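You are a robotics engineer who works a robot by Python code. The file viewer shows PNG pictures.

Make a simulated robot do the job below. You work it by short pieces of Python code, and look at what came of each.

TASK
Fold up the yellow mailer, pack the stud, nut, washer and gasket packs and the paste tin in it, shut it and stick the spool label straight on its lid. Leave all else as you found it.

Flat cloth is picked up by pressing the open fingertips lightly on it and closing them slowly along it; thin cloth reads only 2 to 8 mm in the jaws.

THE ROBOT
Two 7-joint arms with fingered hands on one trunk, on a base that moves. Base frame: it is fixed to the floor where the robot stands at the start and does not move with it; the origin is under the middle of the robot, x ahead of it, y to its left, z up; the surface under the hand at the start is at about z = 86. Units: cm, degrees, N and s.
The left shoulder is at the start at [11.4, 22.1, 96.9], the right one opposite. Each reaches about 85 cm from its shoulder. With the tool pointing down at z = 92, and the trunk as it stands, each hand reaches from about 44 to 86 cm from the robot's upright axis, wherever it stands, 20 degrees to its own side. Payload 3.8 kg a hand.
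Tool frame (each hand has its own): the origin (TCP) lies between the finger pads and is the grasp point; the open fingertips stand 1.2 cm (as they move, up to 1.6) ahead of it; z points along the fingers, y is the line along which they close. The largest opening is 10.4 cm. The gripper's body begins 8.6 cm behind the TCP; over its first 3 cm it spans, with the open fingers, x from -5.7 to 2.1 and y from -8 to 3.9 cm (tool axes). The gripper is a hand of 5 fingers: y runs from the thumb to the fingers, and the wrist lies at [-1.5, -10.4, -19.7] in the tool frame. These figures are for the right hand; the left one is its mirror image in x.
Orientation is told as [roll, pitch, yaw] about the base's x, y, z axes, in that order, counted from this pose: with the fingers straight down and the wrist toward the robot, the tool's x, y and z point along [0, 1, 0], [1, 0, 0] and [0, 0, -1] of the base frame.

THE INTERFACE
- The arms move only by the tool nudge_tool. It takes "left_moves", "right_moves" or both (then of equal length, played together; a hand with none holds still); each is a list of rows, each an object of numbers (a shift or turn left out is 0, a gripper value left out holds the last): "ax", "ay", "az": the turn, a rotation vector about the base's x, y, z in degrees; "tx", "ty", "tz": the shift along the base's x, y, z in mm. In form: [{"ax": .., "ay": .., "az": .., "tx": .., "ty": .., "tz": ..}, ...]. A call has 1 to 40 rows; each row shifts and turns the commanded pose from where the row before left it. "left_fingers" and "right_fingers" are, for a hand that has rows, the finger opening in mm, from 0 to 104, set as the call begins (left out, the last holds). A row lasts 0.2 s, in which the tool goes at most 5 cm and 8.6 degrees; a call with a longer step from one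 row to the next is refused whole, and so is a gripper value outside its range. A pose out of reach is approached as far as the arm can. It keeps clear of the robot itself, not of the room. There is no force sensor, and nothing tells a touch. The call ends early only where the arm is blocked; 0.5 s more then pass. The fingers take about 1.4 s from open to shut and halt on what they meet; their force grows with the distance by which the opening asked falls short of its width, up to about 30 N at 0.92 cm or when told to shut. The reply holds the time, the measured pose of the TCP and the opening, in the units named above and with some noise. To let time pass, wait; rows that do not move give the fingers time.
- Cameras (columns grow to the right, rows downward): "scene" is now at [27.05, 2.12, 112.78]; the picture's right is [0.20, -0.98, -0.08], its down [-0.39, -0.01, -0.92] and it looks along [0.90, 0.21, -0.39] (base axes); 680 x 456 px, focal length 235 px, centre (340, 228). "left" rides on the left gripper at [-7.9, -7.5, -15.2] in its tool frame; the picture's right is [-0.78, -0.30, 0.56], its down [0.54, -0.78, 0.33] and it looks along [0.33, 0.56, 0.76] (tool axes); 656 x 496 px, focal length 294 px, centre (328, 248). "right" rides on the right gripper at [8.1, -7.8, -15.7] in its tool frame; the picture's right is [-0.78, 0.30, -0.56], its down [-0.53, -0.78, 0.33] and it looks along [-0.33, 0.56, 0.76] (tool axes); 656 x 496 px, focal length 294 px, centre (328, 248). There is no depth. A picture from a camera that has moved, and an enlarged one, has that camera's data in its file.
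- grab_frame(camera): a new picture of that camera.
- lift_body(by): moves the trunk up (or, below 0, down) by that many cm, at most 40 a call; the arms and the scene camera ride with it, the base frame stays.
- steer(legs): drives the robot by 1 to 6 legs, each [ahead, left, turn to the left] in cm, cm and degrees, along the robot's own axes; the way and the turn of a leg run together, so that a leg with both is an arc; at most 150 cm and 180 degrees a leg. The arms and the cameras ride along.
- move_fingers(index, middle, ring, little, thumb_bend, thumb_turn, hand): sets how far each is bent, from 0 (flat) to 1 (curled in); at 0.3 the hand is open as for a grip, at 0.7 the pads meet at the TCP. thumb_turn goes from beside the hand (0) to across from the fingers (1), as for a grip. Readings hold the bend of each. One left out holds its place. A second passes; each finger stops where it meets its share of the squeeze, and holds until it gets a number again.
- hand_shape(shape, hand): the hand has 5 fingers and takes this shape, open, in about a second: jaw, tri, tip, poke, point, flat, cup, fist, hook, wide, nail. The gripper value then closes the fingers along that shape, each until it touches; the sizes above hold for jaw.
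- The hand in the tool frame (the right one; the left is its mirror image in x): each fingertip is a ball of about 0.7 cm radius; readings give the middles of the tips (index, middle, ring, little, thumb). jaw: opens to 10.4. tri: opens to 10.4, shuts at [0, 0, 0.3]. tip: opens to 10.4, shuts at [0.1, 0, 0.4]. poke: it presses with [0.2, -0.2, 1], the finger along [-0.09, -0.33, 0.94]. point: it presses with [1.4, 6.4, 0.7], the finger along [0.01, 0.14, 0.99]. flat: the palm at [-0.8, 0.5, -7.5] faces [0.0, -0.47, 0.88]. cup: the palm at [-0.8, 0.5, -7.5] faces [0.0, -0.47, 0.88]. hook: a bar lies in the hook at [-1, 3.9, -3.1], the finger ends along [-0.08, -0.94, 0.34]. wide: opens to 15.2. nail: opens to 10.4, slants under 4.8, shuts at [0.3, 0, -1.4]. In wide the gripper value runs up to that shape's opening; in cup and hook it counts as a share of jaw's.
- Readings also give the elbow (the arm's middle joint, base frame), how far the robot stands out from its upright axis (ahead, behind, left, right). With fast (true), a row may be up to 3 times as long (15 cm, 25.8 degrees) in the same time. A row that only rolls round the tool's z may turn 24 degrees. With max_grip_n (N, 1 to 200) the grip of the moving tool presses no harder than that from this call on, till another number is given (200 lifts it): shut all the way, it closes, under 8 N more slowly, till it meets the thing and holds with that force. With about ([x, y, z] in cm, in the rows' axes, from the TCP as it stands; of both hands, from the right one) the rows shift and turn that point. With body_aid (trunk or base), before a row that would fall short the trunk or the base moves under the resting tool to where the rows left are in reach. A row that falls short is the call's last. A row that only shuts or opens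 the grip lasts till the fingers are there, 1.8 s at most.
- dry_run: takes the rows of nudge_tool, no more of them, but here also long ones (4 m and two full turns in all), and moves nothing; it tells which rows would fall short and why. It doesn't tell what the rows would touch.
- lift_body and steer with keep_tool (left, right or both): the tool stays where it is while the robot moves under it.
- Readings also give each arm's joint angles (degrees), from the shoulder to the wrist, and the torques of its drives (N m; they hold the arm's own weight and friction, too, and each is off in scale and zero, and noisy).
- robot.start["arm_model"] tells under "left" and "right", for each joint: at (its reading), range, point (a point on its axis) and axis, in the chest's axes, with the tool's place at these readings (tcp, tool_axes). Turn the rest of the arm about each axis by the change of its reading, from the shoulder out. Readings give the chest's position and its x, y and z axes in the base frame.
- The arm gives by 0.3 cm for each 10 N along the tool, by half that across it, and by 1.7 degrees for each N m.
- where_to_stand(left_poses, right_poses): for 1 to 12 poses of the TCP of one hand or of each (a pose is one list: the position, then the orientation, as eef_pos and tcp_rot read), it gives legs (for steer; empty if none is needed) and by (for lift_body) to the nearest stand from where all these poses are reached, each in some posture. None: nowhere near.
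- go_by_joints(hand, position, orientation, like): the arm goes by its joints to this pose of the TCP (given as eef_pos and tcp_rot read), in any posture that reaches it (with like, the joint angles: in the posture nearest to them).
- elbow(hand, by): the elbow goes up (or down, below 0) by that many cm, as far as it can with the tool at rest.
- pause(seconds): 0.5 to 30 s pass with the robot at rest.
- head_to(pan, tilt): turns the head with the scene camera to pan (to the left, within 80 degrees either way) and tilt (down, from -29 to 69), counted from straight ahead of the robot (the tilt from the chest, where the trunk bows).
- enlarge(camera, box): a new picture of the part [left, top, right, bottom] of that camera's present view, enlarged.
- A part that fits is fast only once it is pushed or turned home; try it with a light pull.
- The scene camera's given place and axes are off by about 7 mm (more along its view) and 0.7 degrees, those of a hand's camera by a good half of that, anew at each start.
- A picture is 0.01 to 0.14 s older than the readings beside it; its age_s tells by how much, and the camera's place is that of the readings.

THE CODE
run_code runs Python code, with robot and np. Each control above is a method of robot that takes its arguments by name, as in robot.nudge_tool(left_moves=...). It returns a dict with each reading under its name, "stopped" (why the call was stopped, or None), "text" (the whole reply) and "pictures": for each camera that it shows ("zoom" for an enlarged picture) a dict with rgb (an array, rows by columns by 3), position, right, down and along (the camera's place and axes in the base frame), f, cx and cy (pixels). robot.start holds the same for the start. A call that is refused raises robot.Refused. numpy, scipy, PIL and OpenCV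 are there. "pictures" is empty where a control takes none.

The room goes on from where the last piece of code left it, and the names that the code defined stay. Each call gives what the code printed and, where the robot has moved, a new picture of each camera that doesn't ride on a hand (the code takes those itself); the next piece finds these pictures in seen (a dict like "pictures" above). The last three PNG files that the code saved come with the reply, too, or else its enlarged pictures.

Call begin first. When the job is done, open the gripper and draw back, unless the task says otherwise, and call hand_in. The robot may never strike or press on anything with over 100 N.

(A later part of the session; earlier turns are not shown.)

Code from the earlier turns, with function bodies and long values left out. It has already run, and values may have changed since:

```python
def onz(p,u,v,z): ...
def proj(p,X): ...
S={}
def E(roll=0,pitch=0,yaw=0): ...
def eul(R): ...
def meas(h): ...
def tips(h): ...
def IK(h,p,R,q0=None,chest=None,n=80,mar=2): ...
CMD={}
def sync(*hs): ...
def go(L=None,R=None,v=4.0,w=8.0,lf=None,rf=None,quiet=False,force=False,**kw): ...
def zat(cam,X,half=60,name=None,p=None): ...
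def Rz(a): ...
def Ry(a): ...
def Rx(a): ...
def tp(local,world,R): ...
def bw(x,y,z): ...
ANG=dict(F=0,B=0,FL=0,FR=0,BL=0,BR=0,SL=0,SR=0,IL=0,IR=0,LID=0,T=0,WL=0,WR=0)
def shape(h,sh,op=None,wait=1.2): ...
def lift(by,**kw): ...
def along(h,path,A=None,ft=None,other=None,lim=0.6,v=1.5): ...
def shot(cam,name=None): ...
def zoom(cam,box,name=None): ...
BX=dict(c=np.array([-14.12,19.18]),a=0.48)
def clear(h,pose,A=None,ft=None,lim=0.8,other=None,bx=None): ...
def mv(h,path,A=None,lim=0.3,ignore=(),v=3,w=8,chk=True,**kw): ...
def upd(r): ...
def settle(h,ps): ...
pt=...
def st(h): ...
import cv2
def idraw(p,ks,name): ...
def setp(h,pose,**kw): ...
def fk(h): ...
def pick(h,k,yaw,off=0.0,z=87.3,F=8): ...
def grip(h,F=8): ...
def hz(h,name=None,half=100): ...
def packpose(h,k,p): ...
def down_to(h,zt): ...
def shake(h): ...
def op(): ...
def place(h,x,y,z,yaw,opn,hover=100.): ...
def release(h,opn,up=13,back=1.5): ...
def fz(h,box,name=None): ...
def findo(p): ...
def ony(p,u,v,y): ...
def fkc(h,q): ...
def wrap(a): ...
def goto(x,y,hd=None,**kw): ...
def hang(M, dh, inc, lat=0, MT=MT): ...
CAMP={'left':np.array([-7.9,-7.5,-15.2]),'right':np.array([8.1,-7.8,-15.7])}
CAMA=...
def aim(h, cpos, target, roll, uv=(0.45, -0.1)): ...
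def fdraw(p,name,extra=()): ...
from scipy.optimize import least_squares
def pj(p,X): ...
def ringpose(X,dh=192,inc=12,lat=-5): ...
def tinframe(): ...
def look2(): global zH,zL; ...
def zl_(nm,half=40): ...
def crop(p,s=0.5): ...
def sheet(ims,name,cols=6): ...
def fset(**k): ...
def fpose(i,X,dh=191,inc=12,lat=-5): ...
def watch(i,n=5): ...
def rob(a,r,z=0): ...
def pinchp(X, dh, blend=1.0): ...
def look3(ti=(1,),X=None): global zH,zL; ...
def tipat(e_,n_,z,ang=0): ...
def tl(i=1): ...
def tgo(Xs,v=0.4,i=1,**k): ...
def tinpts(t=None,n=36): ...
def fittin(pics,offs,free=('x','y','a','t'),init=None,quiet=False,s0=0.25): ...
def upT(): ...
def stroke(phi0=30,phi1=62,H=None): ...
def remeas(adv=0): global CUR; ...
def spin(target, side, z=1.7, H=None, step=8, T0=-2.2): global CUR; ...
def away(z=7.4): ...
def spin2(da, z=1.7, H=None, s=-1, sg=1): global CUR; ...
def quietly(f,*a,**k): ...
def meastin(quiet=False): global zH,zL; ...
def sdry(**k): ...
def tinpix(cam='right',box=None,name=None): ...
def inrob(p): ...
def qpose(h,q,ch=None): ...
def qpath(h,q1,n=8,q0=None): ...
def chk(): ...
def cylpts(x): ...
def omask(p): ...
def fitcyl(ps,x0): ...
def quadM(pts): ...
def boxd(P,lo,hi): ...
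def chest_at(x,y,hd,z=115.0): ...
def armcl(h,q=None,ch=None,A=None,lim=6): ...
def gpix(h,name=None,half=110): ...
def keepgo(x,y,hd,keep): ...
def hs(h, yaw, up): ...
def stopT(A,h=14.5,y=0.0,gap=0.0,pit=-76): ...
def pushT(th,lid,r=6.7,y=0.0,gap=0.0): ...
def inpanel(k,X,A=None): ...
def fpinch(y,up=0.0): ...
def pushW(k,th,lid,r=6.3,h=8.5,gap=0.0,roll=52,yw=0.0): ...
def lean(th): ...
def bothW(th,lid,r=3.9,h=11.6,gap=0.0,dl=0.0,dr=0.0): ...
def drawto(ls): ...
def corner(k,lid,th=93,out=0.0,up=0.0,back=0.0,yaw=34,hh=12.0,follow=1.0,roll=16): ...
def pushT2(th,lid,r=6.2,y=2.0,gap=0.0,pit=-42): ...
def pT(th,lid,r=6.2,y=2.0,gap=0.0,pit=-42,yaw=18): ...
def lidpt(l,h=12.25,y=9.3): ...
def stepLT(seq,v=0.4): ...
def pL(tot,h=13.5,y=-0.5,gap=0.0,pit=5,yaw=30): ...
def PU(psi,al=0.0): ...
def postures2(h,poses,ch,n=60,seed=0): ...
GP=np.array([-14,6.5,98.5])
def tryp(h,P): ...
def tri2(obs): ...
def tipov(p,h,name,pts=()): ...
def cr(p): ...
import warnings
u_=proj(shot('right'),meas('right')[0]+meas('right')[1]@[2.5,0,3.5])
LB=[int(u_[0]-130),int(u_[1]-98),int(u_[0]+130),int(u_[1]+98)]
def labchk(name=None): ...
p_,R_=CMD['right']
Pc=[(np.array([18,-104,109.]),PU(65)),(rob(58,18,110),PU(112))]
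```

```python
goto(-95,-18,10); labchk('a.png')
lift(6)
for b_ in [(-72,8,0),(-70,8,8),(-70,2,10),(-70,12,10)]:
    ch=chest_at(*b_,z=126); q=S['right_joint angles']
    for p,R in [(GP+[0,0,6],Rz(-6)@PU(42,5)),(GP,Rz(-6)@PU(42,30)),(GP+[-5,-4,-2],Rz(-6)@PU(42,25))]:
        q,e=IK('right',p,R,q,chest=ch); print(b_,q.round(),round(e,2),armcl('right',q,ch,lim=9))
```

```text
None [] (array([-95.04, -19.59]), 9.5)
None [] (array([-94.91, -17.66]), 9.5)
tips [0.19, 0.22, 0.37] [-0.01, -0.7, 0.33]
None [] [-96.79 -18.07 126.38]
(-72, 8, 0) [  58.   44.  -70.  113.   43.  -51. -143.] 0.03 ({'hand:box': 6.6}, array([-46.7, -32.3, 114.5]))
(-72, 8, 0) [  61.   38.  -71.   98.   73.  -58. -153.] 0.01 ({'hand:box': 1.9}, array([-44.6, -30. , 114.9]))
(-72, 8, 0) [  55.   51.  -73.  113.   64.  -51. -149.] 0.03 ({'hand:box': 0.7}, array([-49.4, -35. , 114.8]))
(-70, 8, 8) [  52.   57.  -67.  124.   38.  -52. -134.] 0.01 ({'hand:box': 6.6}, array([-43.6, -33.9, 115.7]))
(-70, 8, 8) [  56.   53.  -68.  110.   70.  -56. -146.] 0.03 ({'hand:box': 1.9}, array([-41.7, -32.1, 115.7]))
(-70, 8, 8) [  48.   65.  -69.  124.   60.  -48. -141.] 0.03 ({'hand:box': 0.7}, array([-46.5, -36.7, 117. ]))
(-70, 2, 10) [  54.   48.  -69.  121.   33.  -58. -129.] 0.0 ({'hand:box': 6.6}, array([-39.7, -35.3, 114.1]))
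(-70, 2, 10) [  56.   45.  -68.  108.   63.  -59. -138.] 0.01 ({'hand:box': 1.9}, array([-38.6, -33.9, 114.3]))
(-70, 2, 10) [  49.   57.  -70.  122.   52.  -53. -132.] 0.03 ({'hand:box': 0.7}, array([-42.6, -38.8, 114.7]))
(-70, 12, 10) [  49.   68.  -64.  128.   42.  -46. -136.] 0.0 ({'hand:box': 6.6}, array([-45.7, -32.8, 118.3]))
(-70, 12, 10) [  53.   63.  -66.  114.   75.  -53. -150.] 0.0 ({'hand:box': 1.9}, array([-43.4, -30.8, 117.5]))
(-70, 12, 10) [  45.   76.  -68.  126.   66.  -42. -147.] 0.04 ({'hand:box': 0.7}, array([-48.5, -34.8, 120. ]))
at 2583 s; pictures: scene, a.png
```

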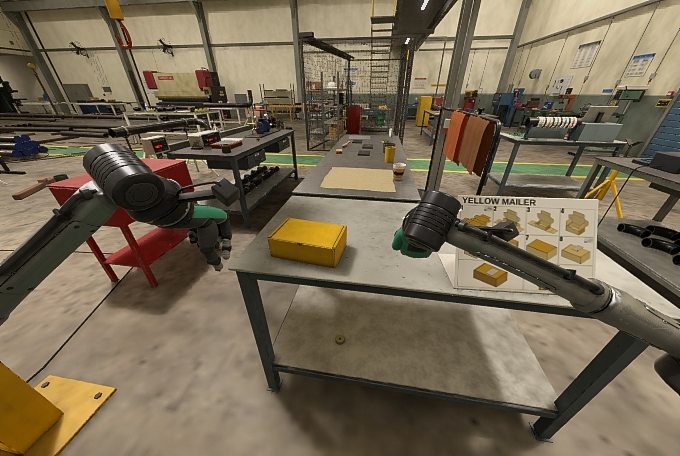

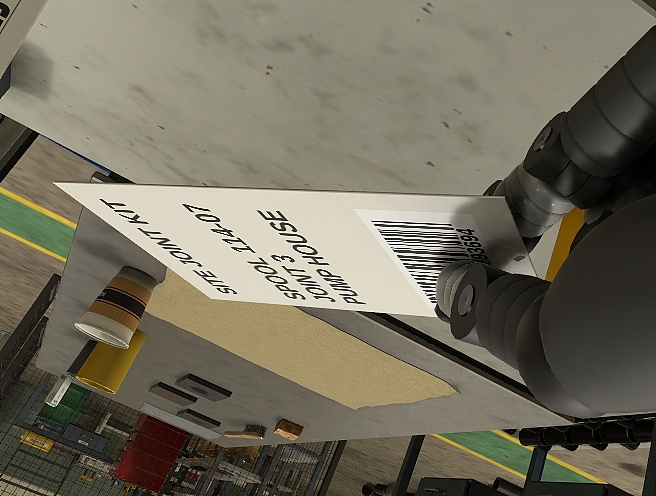

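```python
goto(-70,4,10); upd(robot.head_to(pan=-6,tilt=36))
print(meas('right')[0],meas('left')[0]); print(CAMP,CAMA)
Hh=(np.array([-15,6.5,105.]),Rz(-6.15)@PU(42,25))
tryp('right',[Hh]); mv('right',[Hh],v=2,w=4); upd(robot.pause(seconds=0.5))
labchk('a.png'); zat('scene',bw(0,-2,98),70,'b.png'); shot('left','c.png')
```

```text
None [] (array([-69.19,   3.96]), 9.2)
[ -9.39  -4.87 116.32] [-25.43  33.61 113.14]
{'left': array([ -7.9,  -7.5, -15.2]), 'right': array([  8.1,  -7.8, -15.7])} {'left': array([[-0.78, -0.3 ,  0.56],
       [ 0.54, -0.78,  0.33],
       [ 0.33,  0.56,  0.76]]), 'right': array([[-0.78,  0.3 , -0.56],
       [-0.53, -0.78,  0.33],
       [-0.33,  0.56,  0.76]])}
[-15.    6.5 105. ] [  58.   45.  -59.  111.   62.  -66. -141.] 0.0 ({}, array([-41.5, -32.8, 114.7]))
tips [0.22, 0.28, 0.36] [-0.01, -0.7, 0.33]
at 2591 s; pictures: scene, a.png, b.png, c.png
```

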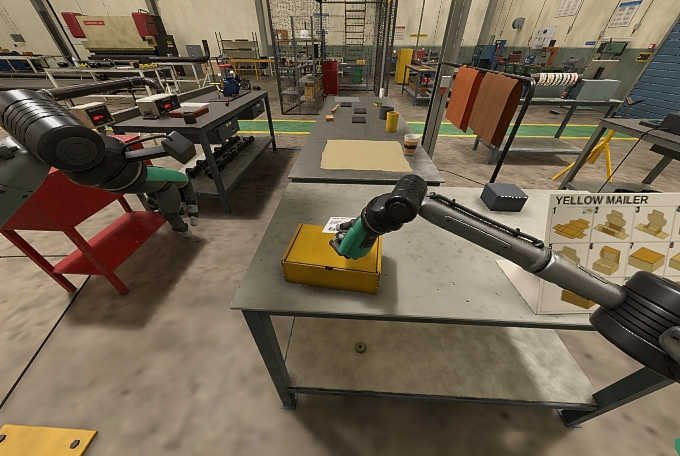

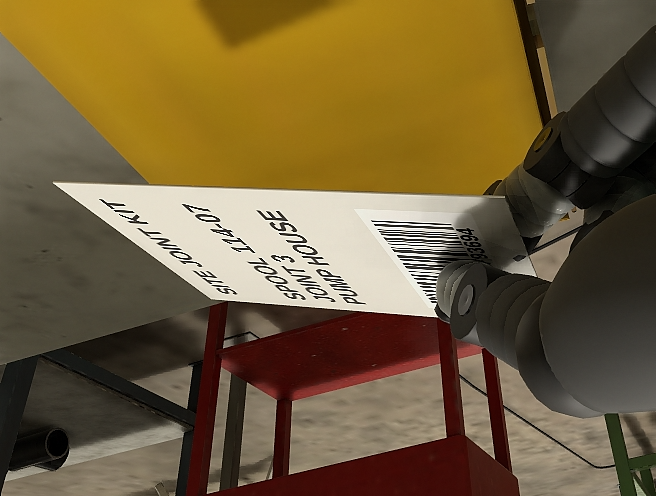

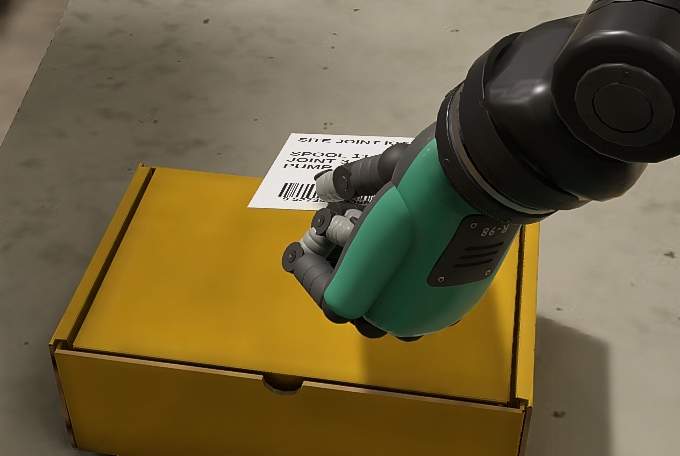

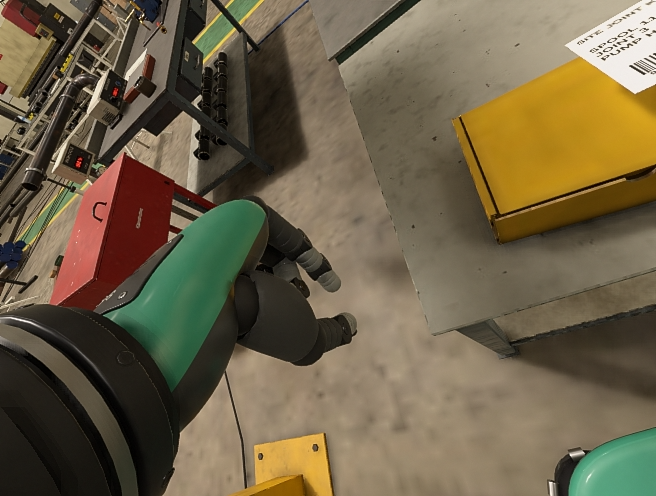

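```python
for roll in (-30,-55,-75):
    pa_=aim('left',np.array([-11,19,123.]),[-9,7,95],roll,uv=(0.45,-0.05))
    print(roll,pa_[0].round(1),np.round(eul(pa_[1])),clear('left',pa_,lim=4,other=CMD['right']),sdry(L=[pa_])[:150])
```

```text
-30 [ -4.7  18.9 105.4] [-15.   8. -38.] {} left hand would fall short: row 1 (row 1: the arm is stretched; short by 1.4 cm and 3.0 degrees; the last pose is in reach with the trunk moved by -10
-55 [ -2.4  16.6 106.6] [ -7.   3. -58.] {} left hand would fall short: row 1 (row 1: the arm is stretched; short by 3.7 cm and 8.0 degrees; no clear posture reaches the last pose from here; it 
-75 [ -1.5  14.2 107.6] [  0.   2. -75.] {} left hand would fall short: row 1 (row 1: the arm is stretched; short by 4.8 cm and 12.0 degrees; no clear posture reaches the last pose from here; it
at 2591 s; pictures: scene
```

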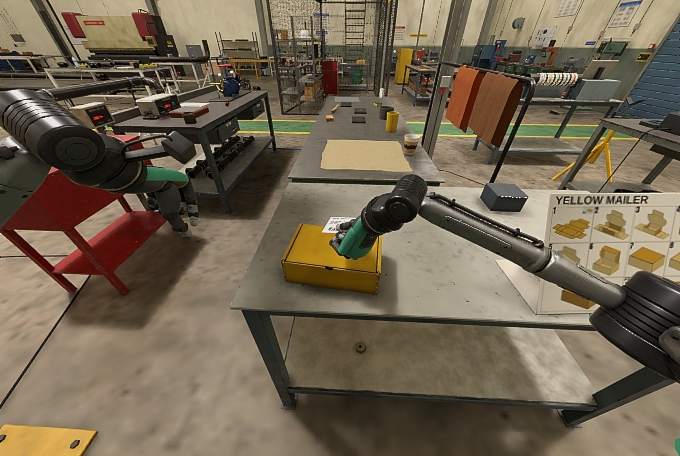

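```python
pa_=aim('left',np.array([-17,21,122.]),[-9,7,95],-30,uv=(0.5,-0.05))
print(pa_[0].round(1),np.round(eul(pa_[1])),clear('left',pa_,lim=4,other=CMD['right']),sdry(L=[pa_])[:150])
mv('left',[pa_],v=3,w=6); upd(robot.pause(seconds=0.6))
k1=labchk('a.png'); k2=zat('scene',bw(0,-1,98),70,'b.png'); k3=zat('left',[-9,7,97],150,'c.png')
```

```text
[ -7.   20.6 106.2] [-10.  -4. -34.] {} every row is in reach
tips [0.22, 0.28, 0.36] [-0.01, -0.7, 0.33]
at 2593 s; pictures: scene, a.png, b.png, c.png
```

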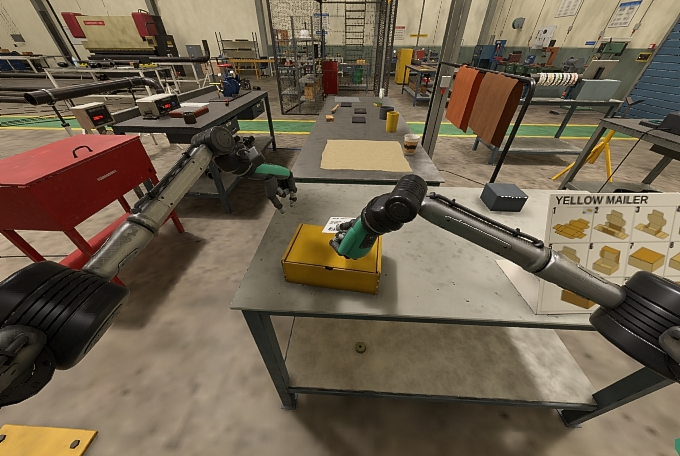

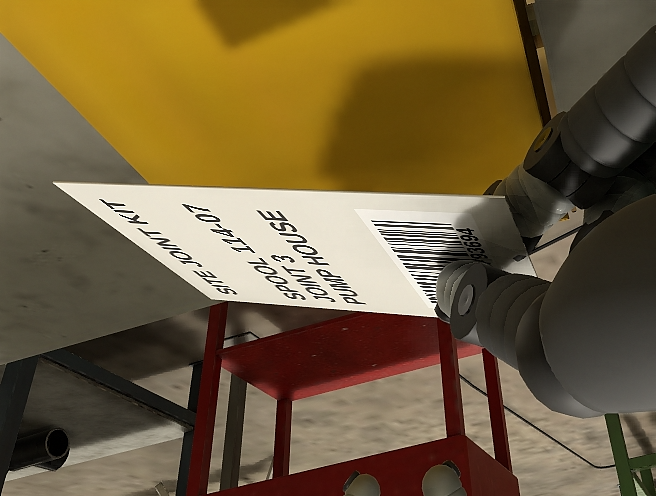

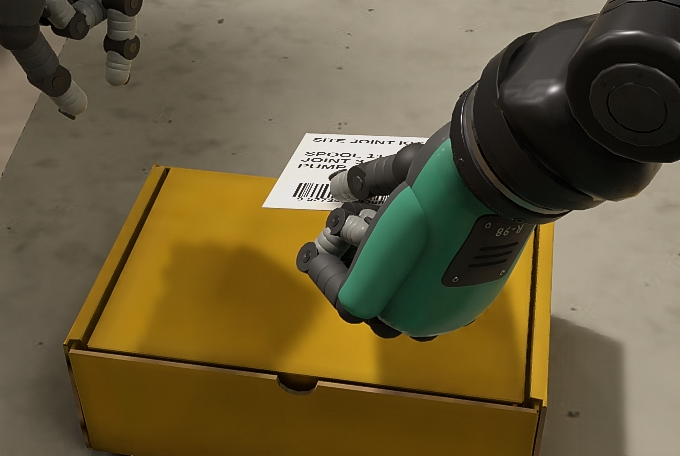

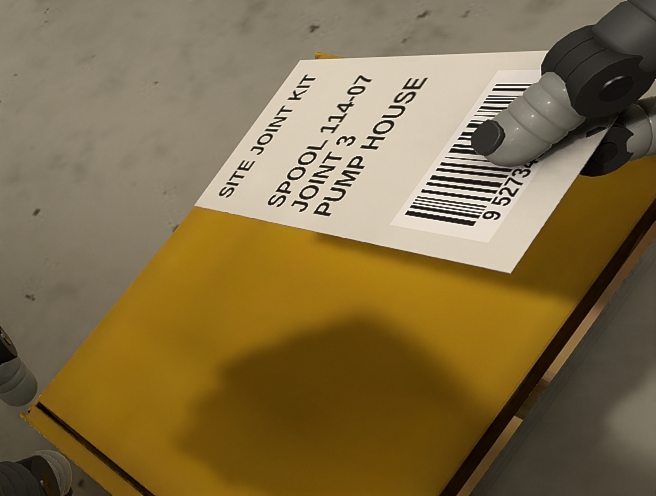

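```python
LW=[5.72,3.8]
def labcorn(x,L=None):
    L=L or LW; R=Rz(x[5])@Ry(x[4])@Rx(x[3]); return {k:x[:3]+R@np.array([a*L[0],b*L[1],0]) for k,(a,b) in dict(FL=(1,1),FR=(1,-1),NL=(-1,1),NR=(-1,-1)).items()},R
def fitlab(obs,x0,size=False):
    def rs(x):
        Cn,_=labcorn(x[:6],list(x[6:]) if size else None); out=[]
        for p,k,uv in obs:
            sc=np.linalg.norm(x[:3]-p['position'])/p['f']
            if len(k)==2: out+=list((proj(p,Cn[k])-uv)*sc)
            else:
                a,b=proj(p,Cn[k[:2]]),proj(p,Cn[k[2:]]); t=(b-a)/np.linalg.norm(b-a); out.append((t[0]*(uv[1]-a[1])-t[1]*(uv[0]-a[0]))*sc)
        return np.array(out)
    r=least_squares(rs,np.r_[x0,LW] if size else np.array(x0,float)); return r.x,np.round(r.fun,2)
o1=[(k1,'FR',(53,182)),(k1,'FL',(212,299)),(k1,'NR',(504,197)),(k1,'FLNL',(436,317)),(k1,'NRNL',(535,275))]
o2=[(k2,'FL',(305,132)),(k2,'NL',(262,207)),(k2,'FLFR',(424,137)),(k2,'NLNR',(330,210))]
o3=[(k3,'FL',(194,206)),(k3,'FR',(299,60)),(k3,'NL',(511,273)),(k3,'FRNR',(548,51)),(k3,'NLNR',(600,140))]
x0=[-10,6,104,0,12,-6]
for nm,o in (('all',o1+o2+o3),('right',o1),('left',o3),('r+l',o1+o3)):
    xx,rr=fitlab(o,x0); print(nm,xx.round(2),abs(rr).max())
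xx,rr=fitlab(o1+o2+o3,x0,True); print(xx.round(2),rr)
print(tips('right')[[0,4]])
sh_=zat('scene',[-14,-74,93],57,'a.png')
```

```text
all [-10.73   6.24 103.65  -3.76  16.89  -5.75] 0.11
right [-10.68   6.28 103.7   -3.27  17.1   -5.59] 0.02
left [-10.71   6.13 103.45  -4.08  16.78  -5.76] 0.01
r+l [-10.73   6.28 103.68  -3.58  17.05  -5.76] 0.1
[-10.74   6.25 103.65  -3.84  16.68  -5.78   5.68   3.77] [ 0.07  0.    0.02 -0.07  0.03 -0.07  0.12  0.08 -0.05  0.01 -0.07 -0.05
  0.06  0.05 -0.03 -0.07 -0.04 -0.02 -0.03 -0.05  0.03  0.02]
[[-14.86   6.7  104.54]
 [-14.59   6.82 105.51]]
at 2593 s; pictures: a.png
```

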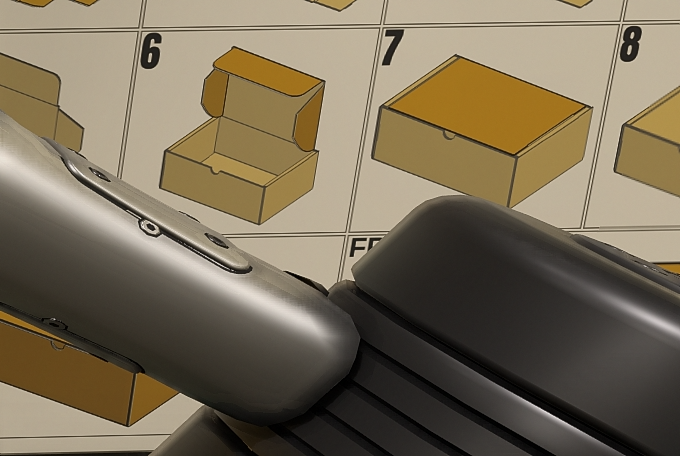

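```python
Hm=cv2.getPerspectiveTransform(np.float32([(408,210),(545,181),(559,271),(424,304)]),np.float32([(8.4,12.9),(8.4,-12.9),(-8.4,-12.9),(-8.4,12.9)]))
Lq=cv2.perspectiveTransform(np.float32([[(470,211),(510,202),(521,267),(481,277)]]),Hm)[0]; print(Lq.round(2),Lq.mean(0))
LX,_=fitlab(o1+o2+o3,x0)
def inhand(LX):
    pm,Rm=meas('right'); _,RL=labcorn(LX); return Rm.T@(LX[:3]-pm),Rm.T@RL
LH=inhand(LX)
LIDc=np.array([-9.0,7.92]); LIDa=-6.12; LIDz=94.8
def labpose(al,gap,off=(0,-2.0),LH=None,roll=0.0):
    LH=LH or globals()['LH']; RL=Rz(LIDa)@Ry(al)@Rx(roll)
    far=np.r_[LIDc,LIDz+gap]+Rz(LIDa)@np.array([off[0]+LW[0],off[1],0]); c=far-RL@np.array([LW[0],0,0])
    R=RL@LH[1].T; return c-R@LH[0],R
BX.update(c=np.array([-8.9,7.95]),a=-6.12); ANG.update(B=90.5,LID=89.6,F=89,T=89)
for al in (16,18,20,22): print(al,clear('right',labpose(al,0.05),lim=1.2))
tryp('right',[labpose(20,1.2)]); mv('right',[labpose(20,1.2)],v=1.2,w=2); upd(robot.pause(seconds=0.6))
k1=labchk('a.png'); k2=zat('scene',bw(0,-1,96),65,'b.png'); k3=zat('left',[-9,7.5,95],160,'c.png')
```

```text
[[ 5.93  1.94]
 [ 5.99 -5.67]
 [-6.02 -5.79]
 [-6.09  1.91]] [-0.05 -1.9 ]
16 {'LID:idx': 0.5, 'T:idx': 0.6, 'F:idx': 0.7, 'F:mid': 1.1, 'LID:mid': 1.2, 'T:mid': 1.2}
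18 {'LID:idx': 1.0, 'T:idx': 1.0}
20 {}
22 {}
[-13.2   6.3  99.5] [  52.   43.  -59.  104.   63.  -58. -145.] 0.01 ({'hand:box': 2.6}, array([-42.5, -32.4, 112.5]))
tips [0.22, 0.28, 0.36] [0.09, -0.75, 0.34]
at 2596 s; pictures: scene, a.png, b.png, c.png
```

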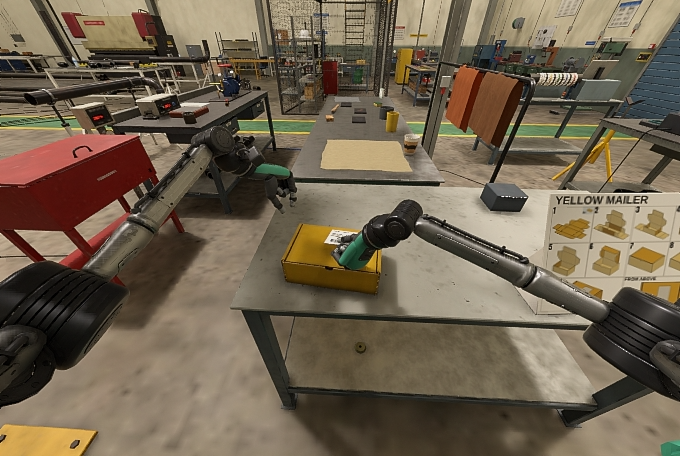

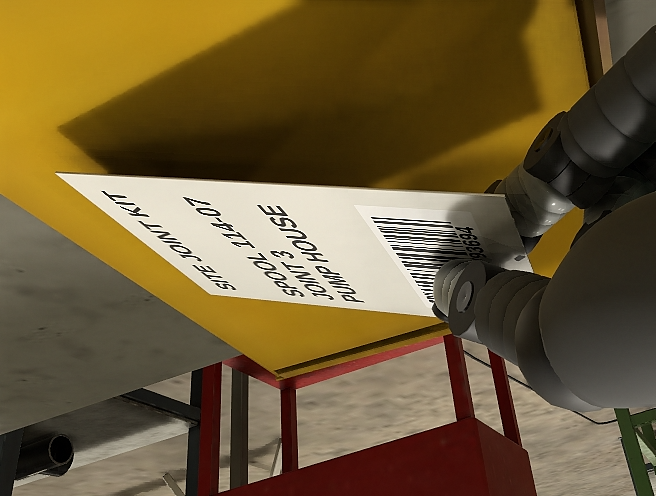

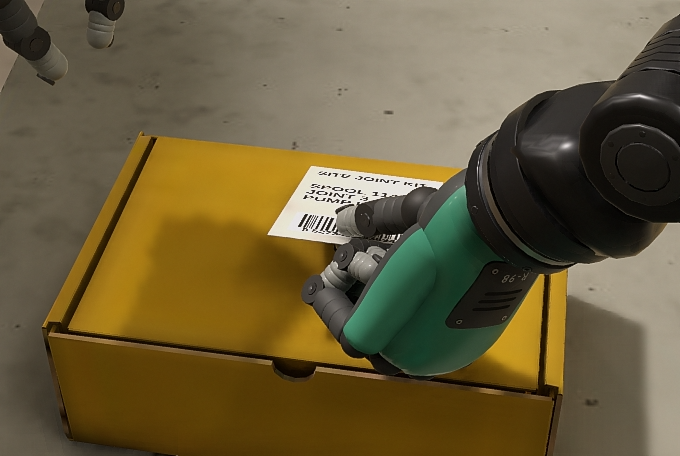

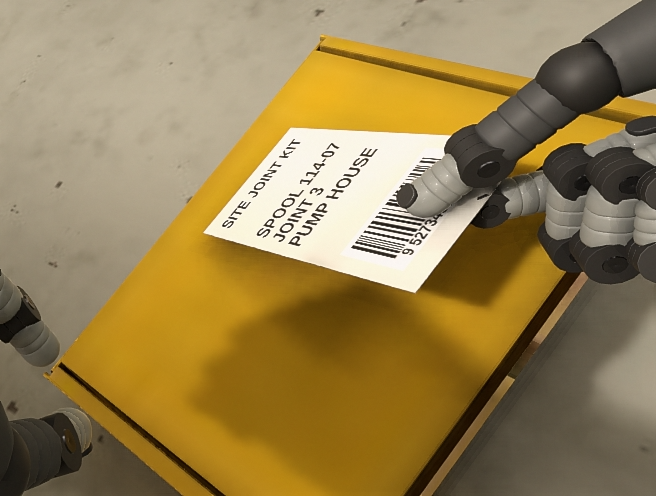

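```python
o1=[(k1,'FR',(55,173)),(k1,'FL',(209,294)),(k1,'NR',(504,196)),(k1,'FLNL',(433,317)),(k1,'NRNL',(535,276))]
o2=[(k2,'FL',(310,166)),(k2,'NL',(267,234)),(k2,'NLNR',(345,243))]
o3=[(k3,'FL',(204,233)),(k3,'FR',(289,127)),(k3,'NL',(416,292)),(k3,'FRNR',(450,135)),(k3,'NLNR',(496,188))]
for nm,o in (('right',o1),('left',o3),('all',o1+o2+o3)):
    LX,rr=fitlab(o,[-9,6,98,0,20,-6]); Cn,_=labcorn(LX); print(nm,LX.round(2),abs(rr).max(),'far edge',((Cn['FL']+Cn['FR'])/2).round(2))
def ang(a,b): d=b-a; return round(float(np.degrees(np.arctan2(d[1],d[0]))),2)
g=lambda p,u,v: onz(p,u,v,94.8)
print('left cam: back',ang(g(k3,313,50),g(k3,60,362))-90,'front',ang(g(k3,567,274),g(k3,405,495))-90,'left',ang(g(k3,213,495),g(k3,60,362)),'right',ang(g(k3,500,98),g(k3,313,50)),g(k3,60,362),g(k3,313,50),g(k3,405,495))
print('scene: left',ang(g(k2,67,329),g(k2,157,138)),'front',ang(g(k2,537,388),g(k2,67,329))-90,g(k2,157,138),g(k2,67,329),g(k2,537,388))
```

```text
right [-8.78  6.15 97.8   1.18 21.19 -6.34] 0.01 far edge [-3.48  5.56 95.74]
left [-8.89  5.93 97.62  0.16 20.77 -6.23] 0.03 far edge [-3.57  5.35 95.59]
all [-8.9   6.04 97.84  0.5  21.16 -6.19] 0.1 far edge [-3.6   5.47 95.77]
left cam: back -5.950000000000003 front -6.519999999999996 left -7.81 right -8.01 [ 0.26 18.87 94.8 ] [-2.18 -4.53 94.8 ] [-16.1  16.2  94.8]
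scene: left -5.97 front -6.060000000000002 [ 0.14 18.76 94.8 ] [-15.84  20.43  94.8 ] [-18.31  -2.89  94.8 ]
at 2596 s; pictures: none, as the robot has not moved
```

```python
LH=inhand(LX)
shape('left','point',None,2.0); IL_=np.array(S['left_fingertips'][0])
def onlid(x,y,z): return np.r_[LIDc,LIDz+z]+Rz(LIDa)@np.array([x,y-1.9,0])
def pin(x,y,z,yaw=-65,pit=3): return tp(IL_,onlid(x,y,z+0.7),E(0,pit,yaw))
Pn=[pin(4.6,3,8),pin(4.6,0,4)]
print(sdry(L=Pn+[pin(4.6,0,0)]),along('left',Pn,other=CMD['right'],lim=3),clear('left',pin(4.6,0,0.3),lim=3,other=labpose(17.5,0,off=(0,-1.9))))
mv('left',Pn,v=2,w=5); upd(robot.pause(seconds=0.5)); settle('left',Pn[-1])
pt=labpose(18,0.45,off=(0,-1.9)); settle('right',meas('right')); mv('right',[pt],v=0.5,w=1); upd(robot.pause(seconds=0.6))
k1=labchk('a.png'); k2=zat('scene',bw(0,-1,96),65,'b.png'); k3=zat('left',[-8,6,96],160,'c.png')
```

```text
left hand would fall short: row 3 (row 3: the arm is stretched; short by 2.9 cm and 0.0 degrees; the last pose is in reach with the trunk moved by -5.0 cm; with body_aid the robot looks for a place from which the rows are in reach) (10, {}) {'LID:idxT': 0.2, 'LID:idx': 1.2, 'B:idxT': 3.0}
DRY: left hand would fall short: row 9 (row 9: the arm is stretched; short by 1.6 cm and 0.0 degrees; the last pose is in reach with the trunk moved by -5.0 cm; with body_aid the robot looks for a place from which the rows are in reach)
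left fingertips at the last pose, as now bent (base frame): [[59.2, 74.1, 99.4], [57.9, 81.1, 105.5], [59.0, 82.1, 106.1], [60.1, 82.6, 106.5], [57.3, 76.5, 102.2]]
Traceback (most recent call last):
  File "code346", line 8, in <module>
    mv('left',Pn,v=2,w=5); upd(robot.pause(seconds=0.5)); settle('left',Pn[-1])
    ~~^^^^^^^^^^^^^^^^^^^
  File "code61", line 9, in mv
    return go(**{h[0].upper():path},v=v,w=w,**kw)
  File "code13", line 27, in go
    print('DRY:',d['text']);raise Stop()
                            ^^^^^^^^^^^^
Stop
at 2600 s; pictures: scene
```

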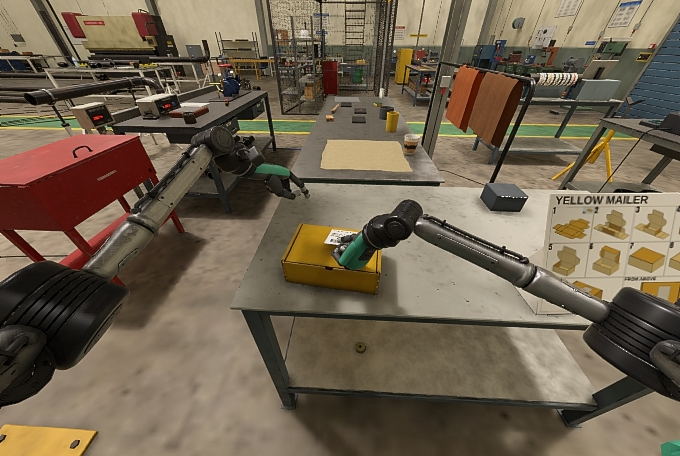

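```python
for yaw,pit in ((-45,0),(-50,-8),(-40,-5),(-55,-14)):
    p=pin(4.6,0,0,yaw,pit); q,e=IK('left',*p)
    print(yaw,pit,sdry(L=[pin(4.6,3,8,yaw,pit),pin(4.6,0,4,yaw,pit),p])[:60],q.round(),clear('left',p,lim=5,other=labpose(17.5,0,off=(0,-1.9))))
```

```text
-45 0 every row is in reach [ 61.   6. -48.  55.  56. -64. -23.] {'LID:idxT': -0.1, 'LID:idx': 0.9, 'other:th': 1.8, 'LID:th': 2.5, 'LID:thT': 2.6, 'other:thT': 2.7, 'B:idxT': 2.9, 'B:idx': 3.2, 'LID:mid': 3.4, 'LID:ring': 3.7, 'LID:lit': 4.4, 'other:idx': 4.4, 'other:mid': 4.4, 'other:palm': 4.7, 'other:midT': 4.9}
-50 -8 every row is in reach [ 57.   7. -43.  56.  62. -58. -35.] {'LID:idxT': -0.1, 'LID:idx': 0.9, 'LID:th': 1.7, 'LID:thT': 2.1, 'other:th': 2.3, 'LID:mid': 2.6, 'other:thT': 2.8, 'B:idxT': 2.9, 'LID:ring': 3.0, 'B:idx': 3.3, 'LID:lit': 3.3, 'other:idx': 4.0, 'other:palm': 4.4, 'LID:midT': 4.7, 'other:mid': 4.9}
-40 -5 every row is in reach [ 55.   9. -47.  64.  52. -59. -15.] {'LID:idxT': -0.1, 'LID:idx': 0.9, 'other:th': 1.1, 'LID:th': 2.0, 'LID:thT': 2.3, 'other:thT': 2.4, 'B:idxT': 2.9, 'LID:mid': 3.0, 'B:idx': 3.3, 'LID:ring': 3.3, 'LID:lit': 3.7, 'other:idx': 3.8, 'other:mid': 3.8, 'other:palm': 4.0, 'other:cam': 4.1, 'other:midT': 4.2}
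-55 -14 every row is in reach [ 55.   7. -40.  51.  71. -56. -49.] {'LID:idxT': -0.1, 'LID:idx': 0.9, 'LID:th': 1.1, 'LID:mid': 1.8, 'LID:thT': 1.8, 'LID:ring': 2.1, 'LID:lit': 2.5, 'B:idxT': 2.9, 'other:th': 2.9, 'other:thT': 3.0, 'B:idx': 3.4, 'LID:midT': 3.9, 'other:idx': 4.0, 'LID:ringT': 4.2, 'LID:litT': 4.5, 'other:palm': 4.5, 'B:lit': 4.6, 'WL:lit': 4.6, 'IL:lit': 4.7, 'B:ring': 4.8, 'WL:ring': 4.8, 'IL:ring': 5.0}
at 2600 s; pictures: scene
```

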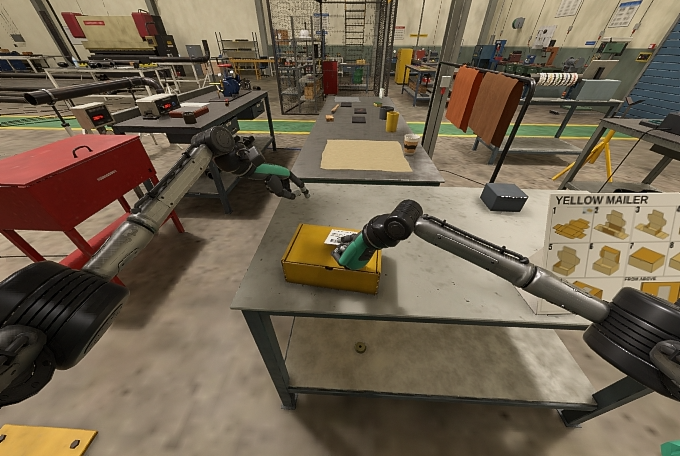

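```python
def pin(x,y,z,yaw=-52,pit=-6): return tp(IL_,onlid(x,y,z+0.7),E(0,pit,yaw))
Pn=[pin(4.6,3,8),pin(4.6,0,4)]
mv('left',Pn,v=2,w=5); upd(robot.pause(seconds=0.5)); settle('left',Pn[-1])
pt=labpose(18,0.45,off=(0,-1.9)); sync('right'); mv('right',[pt],v=0.5,w=1); upd(robot.pause(seconds=0.6))
k1=labchk('a.png'); k2=zat('scene',bw(0,-1,96),65,'b.png'); k3=zat('left',[-8,6,96],160,'c.png')
print(meas('right')[0]-pt[0])
```

```text
tips [0.22, 0.28, 0.36] [0.09, -0.75, 0.34]
[ 0.03 -0.17  0.  ]
at 2604 s; pictures: scene, a.png, b.png, c.png
```

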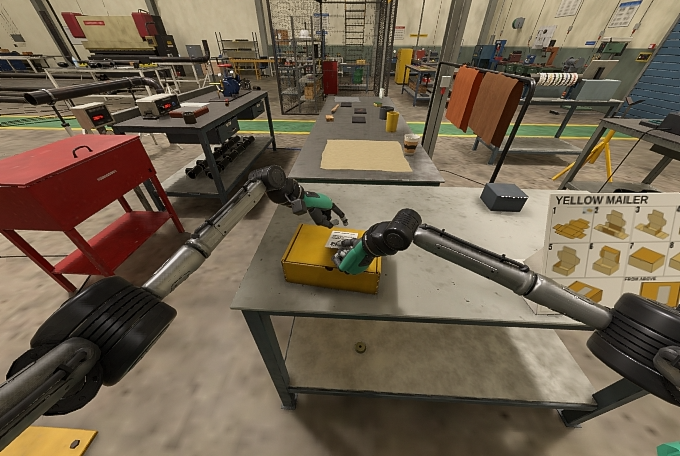

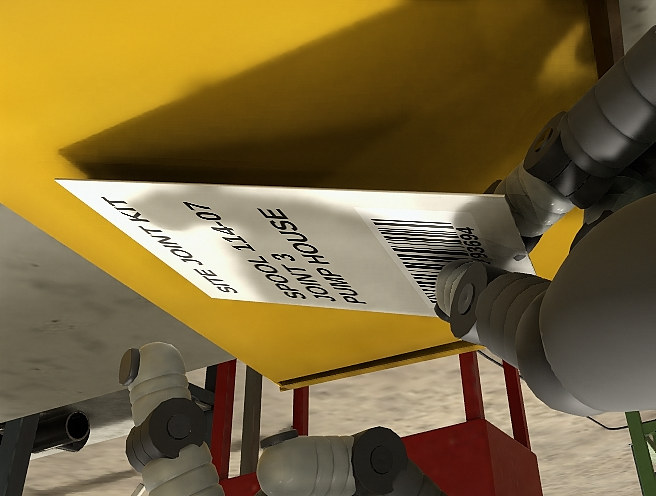

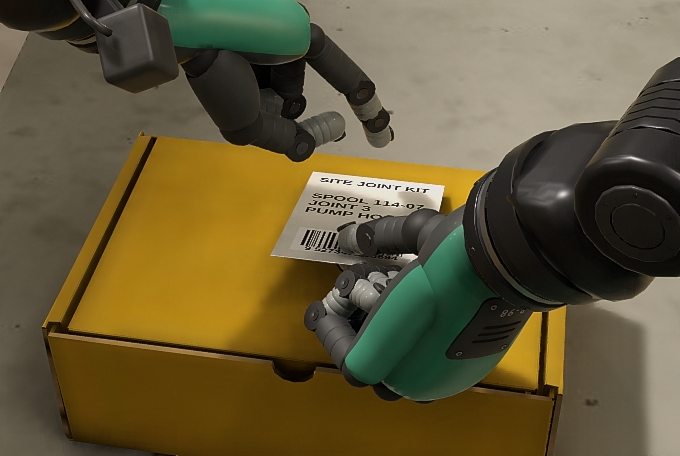

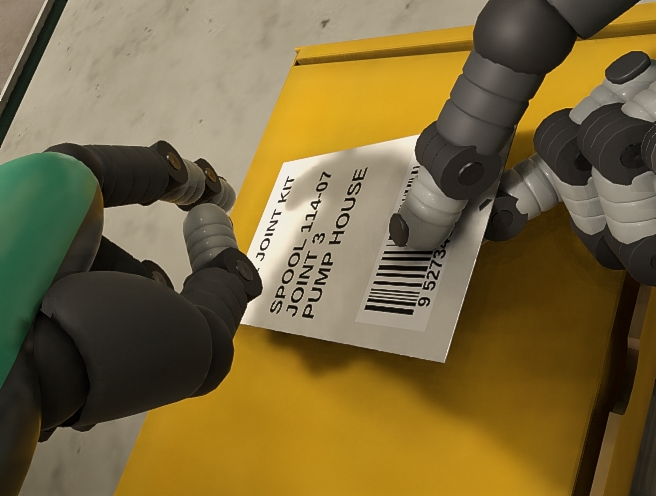

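```python
o1=[(k1,'FR',(54,179)),(k1,'FL',(212,297)),(k1,'NR',(504,196)),(k1,'FLNL',(436,317)),(k1,'NRNL',(535,275))]
o2=[(k2,'FL',(312,171)),(k2,'FR',(445,185)),(k2,'NL',(271,255)),(k2,'NLNR',(340,263))]
o3=[(k3,'FR',(282,162)),(k3,'NL',(444,363)),(k3,'FLNL',(243,324)),(k3,'FRNR',(418,134)),(k3,'NLNR',(490,211)),(k3,'FLFR',(250,247))]
for nm,o in (('right',o1),('left',o3),('scene+right',o1+o2),('all',o1+o2+o3)):
    LX,rr=fitlab(o,[-9,6,97,0,18,-6]); Cn,_=labcorn(LX); print(nm,LX.round(2),abs(rr).max(),'far edge',((Cn['FL']+Cn['FR'])/2).round(2))
print('scene far edge',ang(onz(k2,445,185,95.3),onz(k2,312,171,95.3))-90,'back edge',ang(g(k2,485,171),g(k2,157,138))-90)
print('left far edge',ang(onz(k3,282,162,95.3),onz(k3,250,247,95.3))-90,'back edge',ang(g(k3,294,64),g(k3,115,495))-90)
```

```text
right [-8.85  5.99 97.3   0.29 17.37 -6.04] 0.01 far edge [-3.43  5.42 95.59]
left [-9.03  5.87 97.03 -0.82 17.34 -6.34] 0.02 far edge [-3.61  5.27 95.33]
scene+right [-8.96  5.9  97.24 -0.63 17.28 -5.96] 0.18 far edge [-3.53  5.33 95.54]
all [-9.01  5.92 97.21 -0.57 17.21 -6.07] 0.2 far edge [-3.58  5.34 95.52]
scene far edge -5.959999999999994 back edge -5.700000000000003
left far edge -4.670000000000002 back edge -6.349999999999994
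at 2604 s; pictures: none, as the robot has not moved
```

```python
p_,R_=CMD['right']
go(R=[(p_+[0,0.05,-0.8],R_)],v=0.15,quiet=True); upd(robot.pause(seconds=0.6))
k1=labchk('a.png'); k2=zat('scene',bw(0,-1,96),65,'b.png'); k3=zat('left',[-8,6,96],160,'c.png')
print(meas('right')[0]-p_,clear('right',meas('right'),lim=1.2))
```

```text
tips [0.22, 0.28, 0.36] [0.09, -0.75, 0.34]
[-0.07  0.01 -0.8 ] {'LID:idx': 0.6, 'T:idx': 0.6, 'F:idx': 0.8, 'F:mid': 1.1}
at 2607 s; pictures: scene, a.png, b.png, c.png
```

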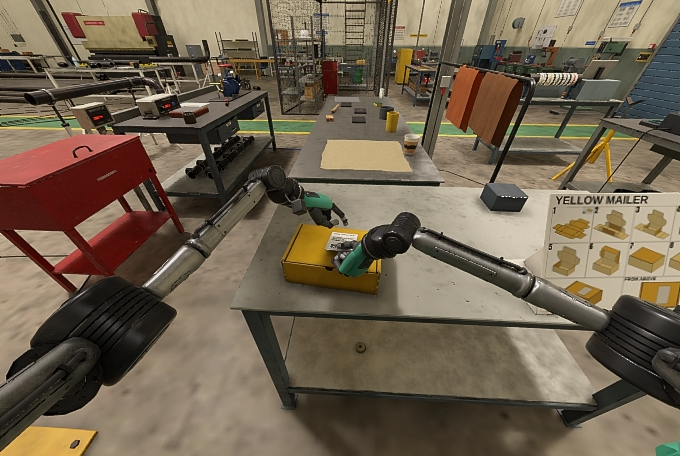

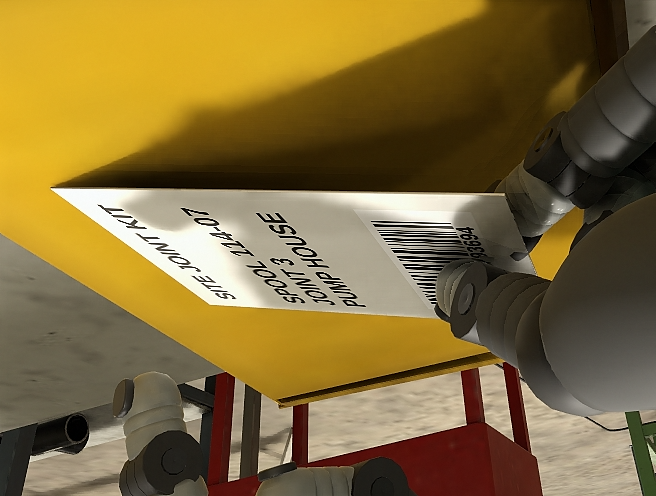

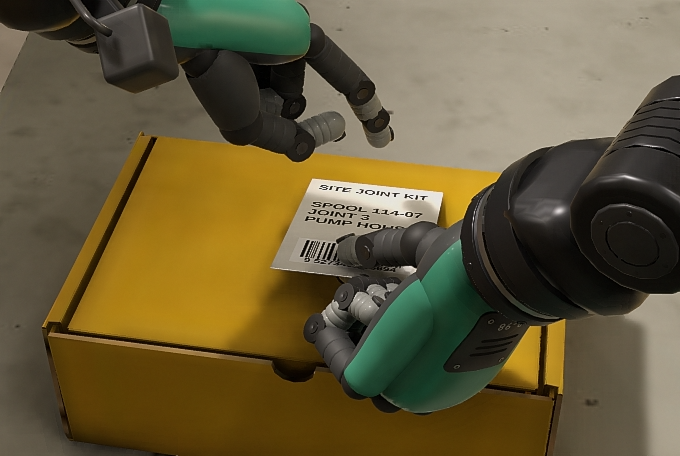

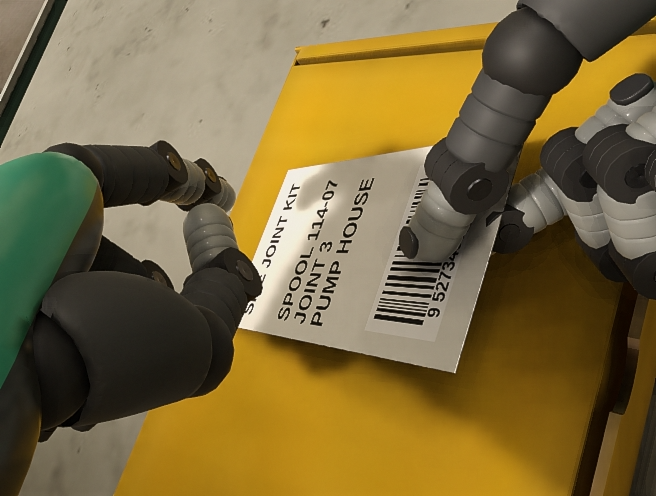

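```python
pa_=pin(4.85,0,1.3); go(L=[pa_],v=0.7,quiet=True); upd(robot.pause(seconds=0.5)); print(tips('left')[0])
tg=onlid(4.85,0,0); tg[2]=96.0
go(L=[(CMD['left'][0]+tg-tips('left')[0],CMD['left'][1])],v=0.2,quiet=True); upd(robot.pause(seconds=0.5)); print(tips('left')[0])
zat('right',tg-[0,0,0.6],55,'a.png')
go(L=[(CMD['left'][0]+[0,0,-0.25],CMD['left'][1])],v=0.1,quiet=True); upd(robot.pause(seconds=0.5)); print(tips('left')[0],S['left_fingertips'][0])
zat('right',tg-[0,0,0.6],55,'b.png'); k1=labchk('c.png')
```

```text
[-4.53  5.5  96.84]
[-4.43  5.62 95.91]
[-4.12  5.6  95.77] [-1.26, 6.28, 0.01]
tips [0.22, 0.28, 0.36] [0.09, -0.75, 0.34]
at 2612 s; pictures: scene, a.png, b.png, c.png
```

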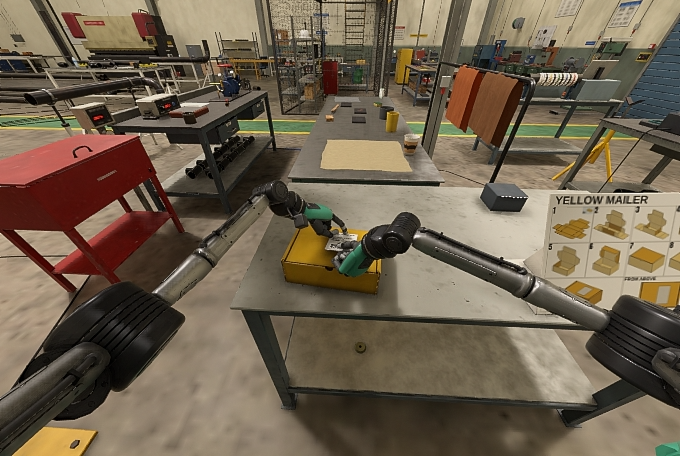

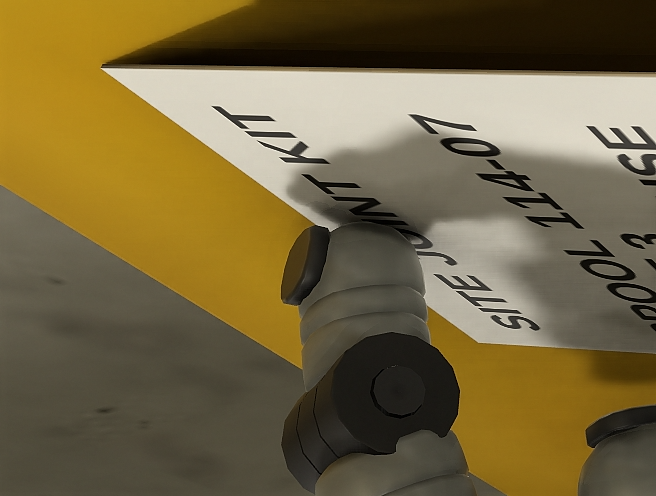

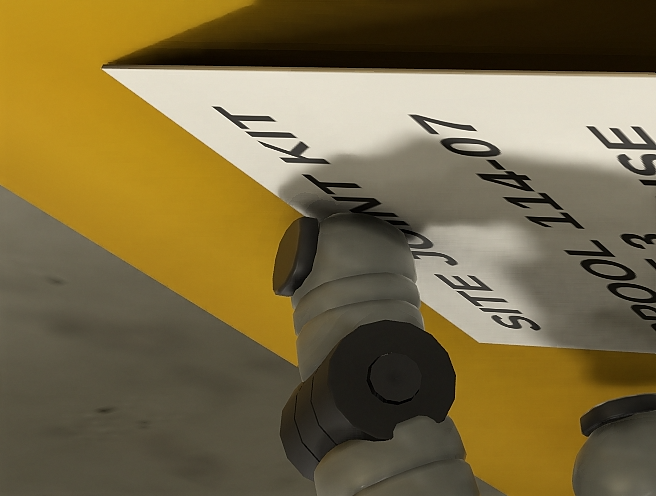

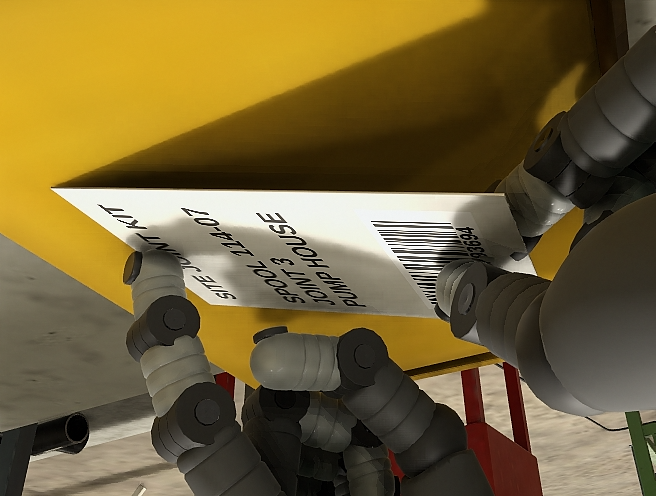

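```python
go(L=[(CMD['left'][0]+[-0.05,0,-0.12],CMD['left'][1])],v=0.1,quiet=True); upd(robot.pause(seconds=0.5)); print(tips('left')[0],S['left_fingertips'][0],meas('left')[0]-CMD['left'][0])
zat('right',tg-[0,0,0.6],55,'a.png')
p_,R_=CMD['right']
setp('right',(p_+[0,0,0.1],R_),force=True,rf=6,quiet=True); upd(robot.pause(seconds=1.0))
k1=labchk('b.png'); k2=zat('scene',bw(0,-1,96),65,'c.png'); print(op(),clear('right',meas('right'),lim=1.2))
```

```text
[-4.16  5.45 95.75] [-1.4, 6.34, 0.0] [ 0.17 -0.01  0.17]
tips [0.22, 0.53, 0.4] [-0.05, -1.02, 0.34]
(0.0, 0.01) {'LID:idx': 0.6, 'T:idx': 0.6, 'F:idx': 0.8}
at 2615 s; pictures: scene, a.png, b.png, c.png
```

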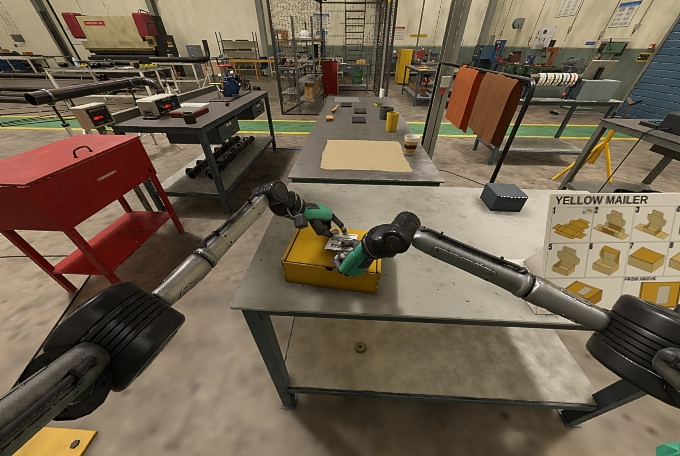

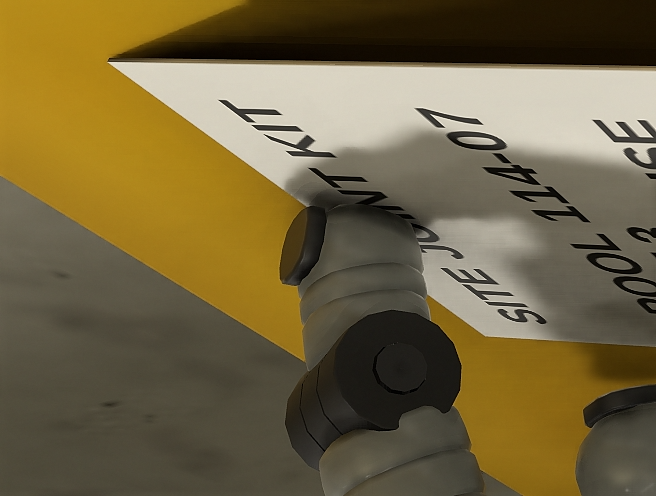

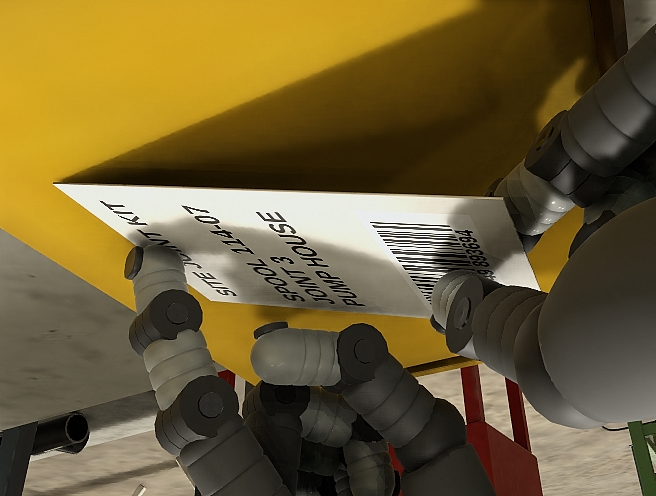

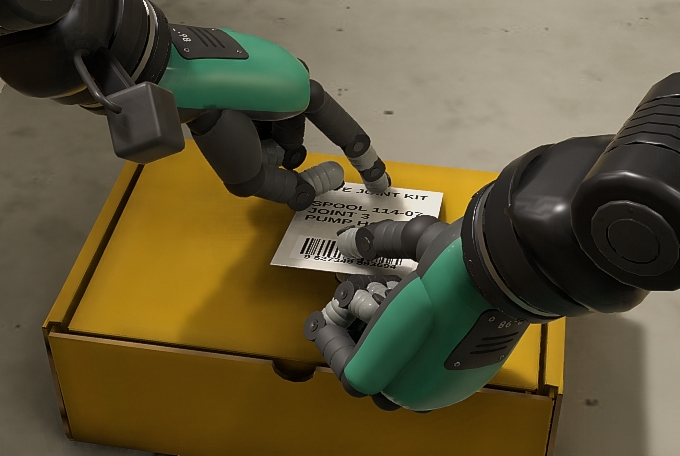

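```python
p_,R_=CMD['right']
setp('right',(p_+[0,0,0.15],R_),force=True,rf=12,quiet=True); upd(robot.pause(seconds=0.8))
SB=[int(x) for x in (proj(shot('scene'),onlid(0,0,0))[0]-57,proj(shot('scene'),onlid(0,0,0))[1]-38,proj(shot('scene'),onlid(0,0,0))[0]+57,proj(shot('scene'),onlid(0,0,0))[1]+38)]
zoom('scene',SB,'a.png')
ux=Rz(LIDa)@np.array([1.,0,0])
p_,R_=CMD['right']
go(R=[(p_-0.8*ux+[0,0,0.1],R_)],v=0.15,quiet=True); upd(robot.pause(seconds=0.5))
zoom('scene',SB,'b.png'); k3=zat('left',[-8,6,96],160,'c.png'); print(tips('left')[0],tips('right')[0])
```

```text
[-4.26  5.73 95.58] [-14.06   6.78  96.72]
at 2621 s; pictures: scene, a.png, b.png, c.png
```

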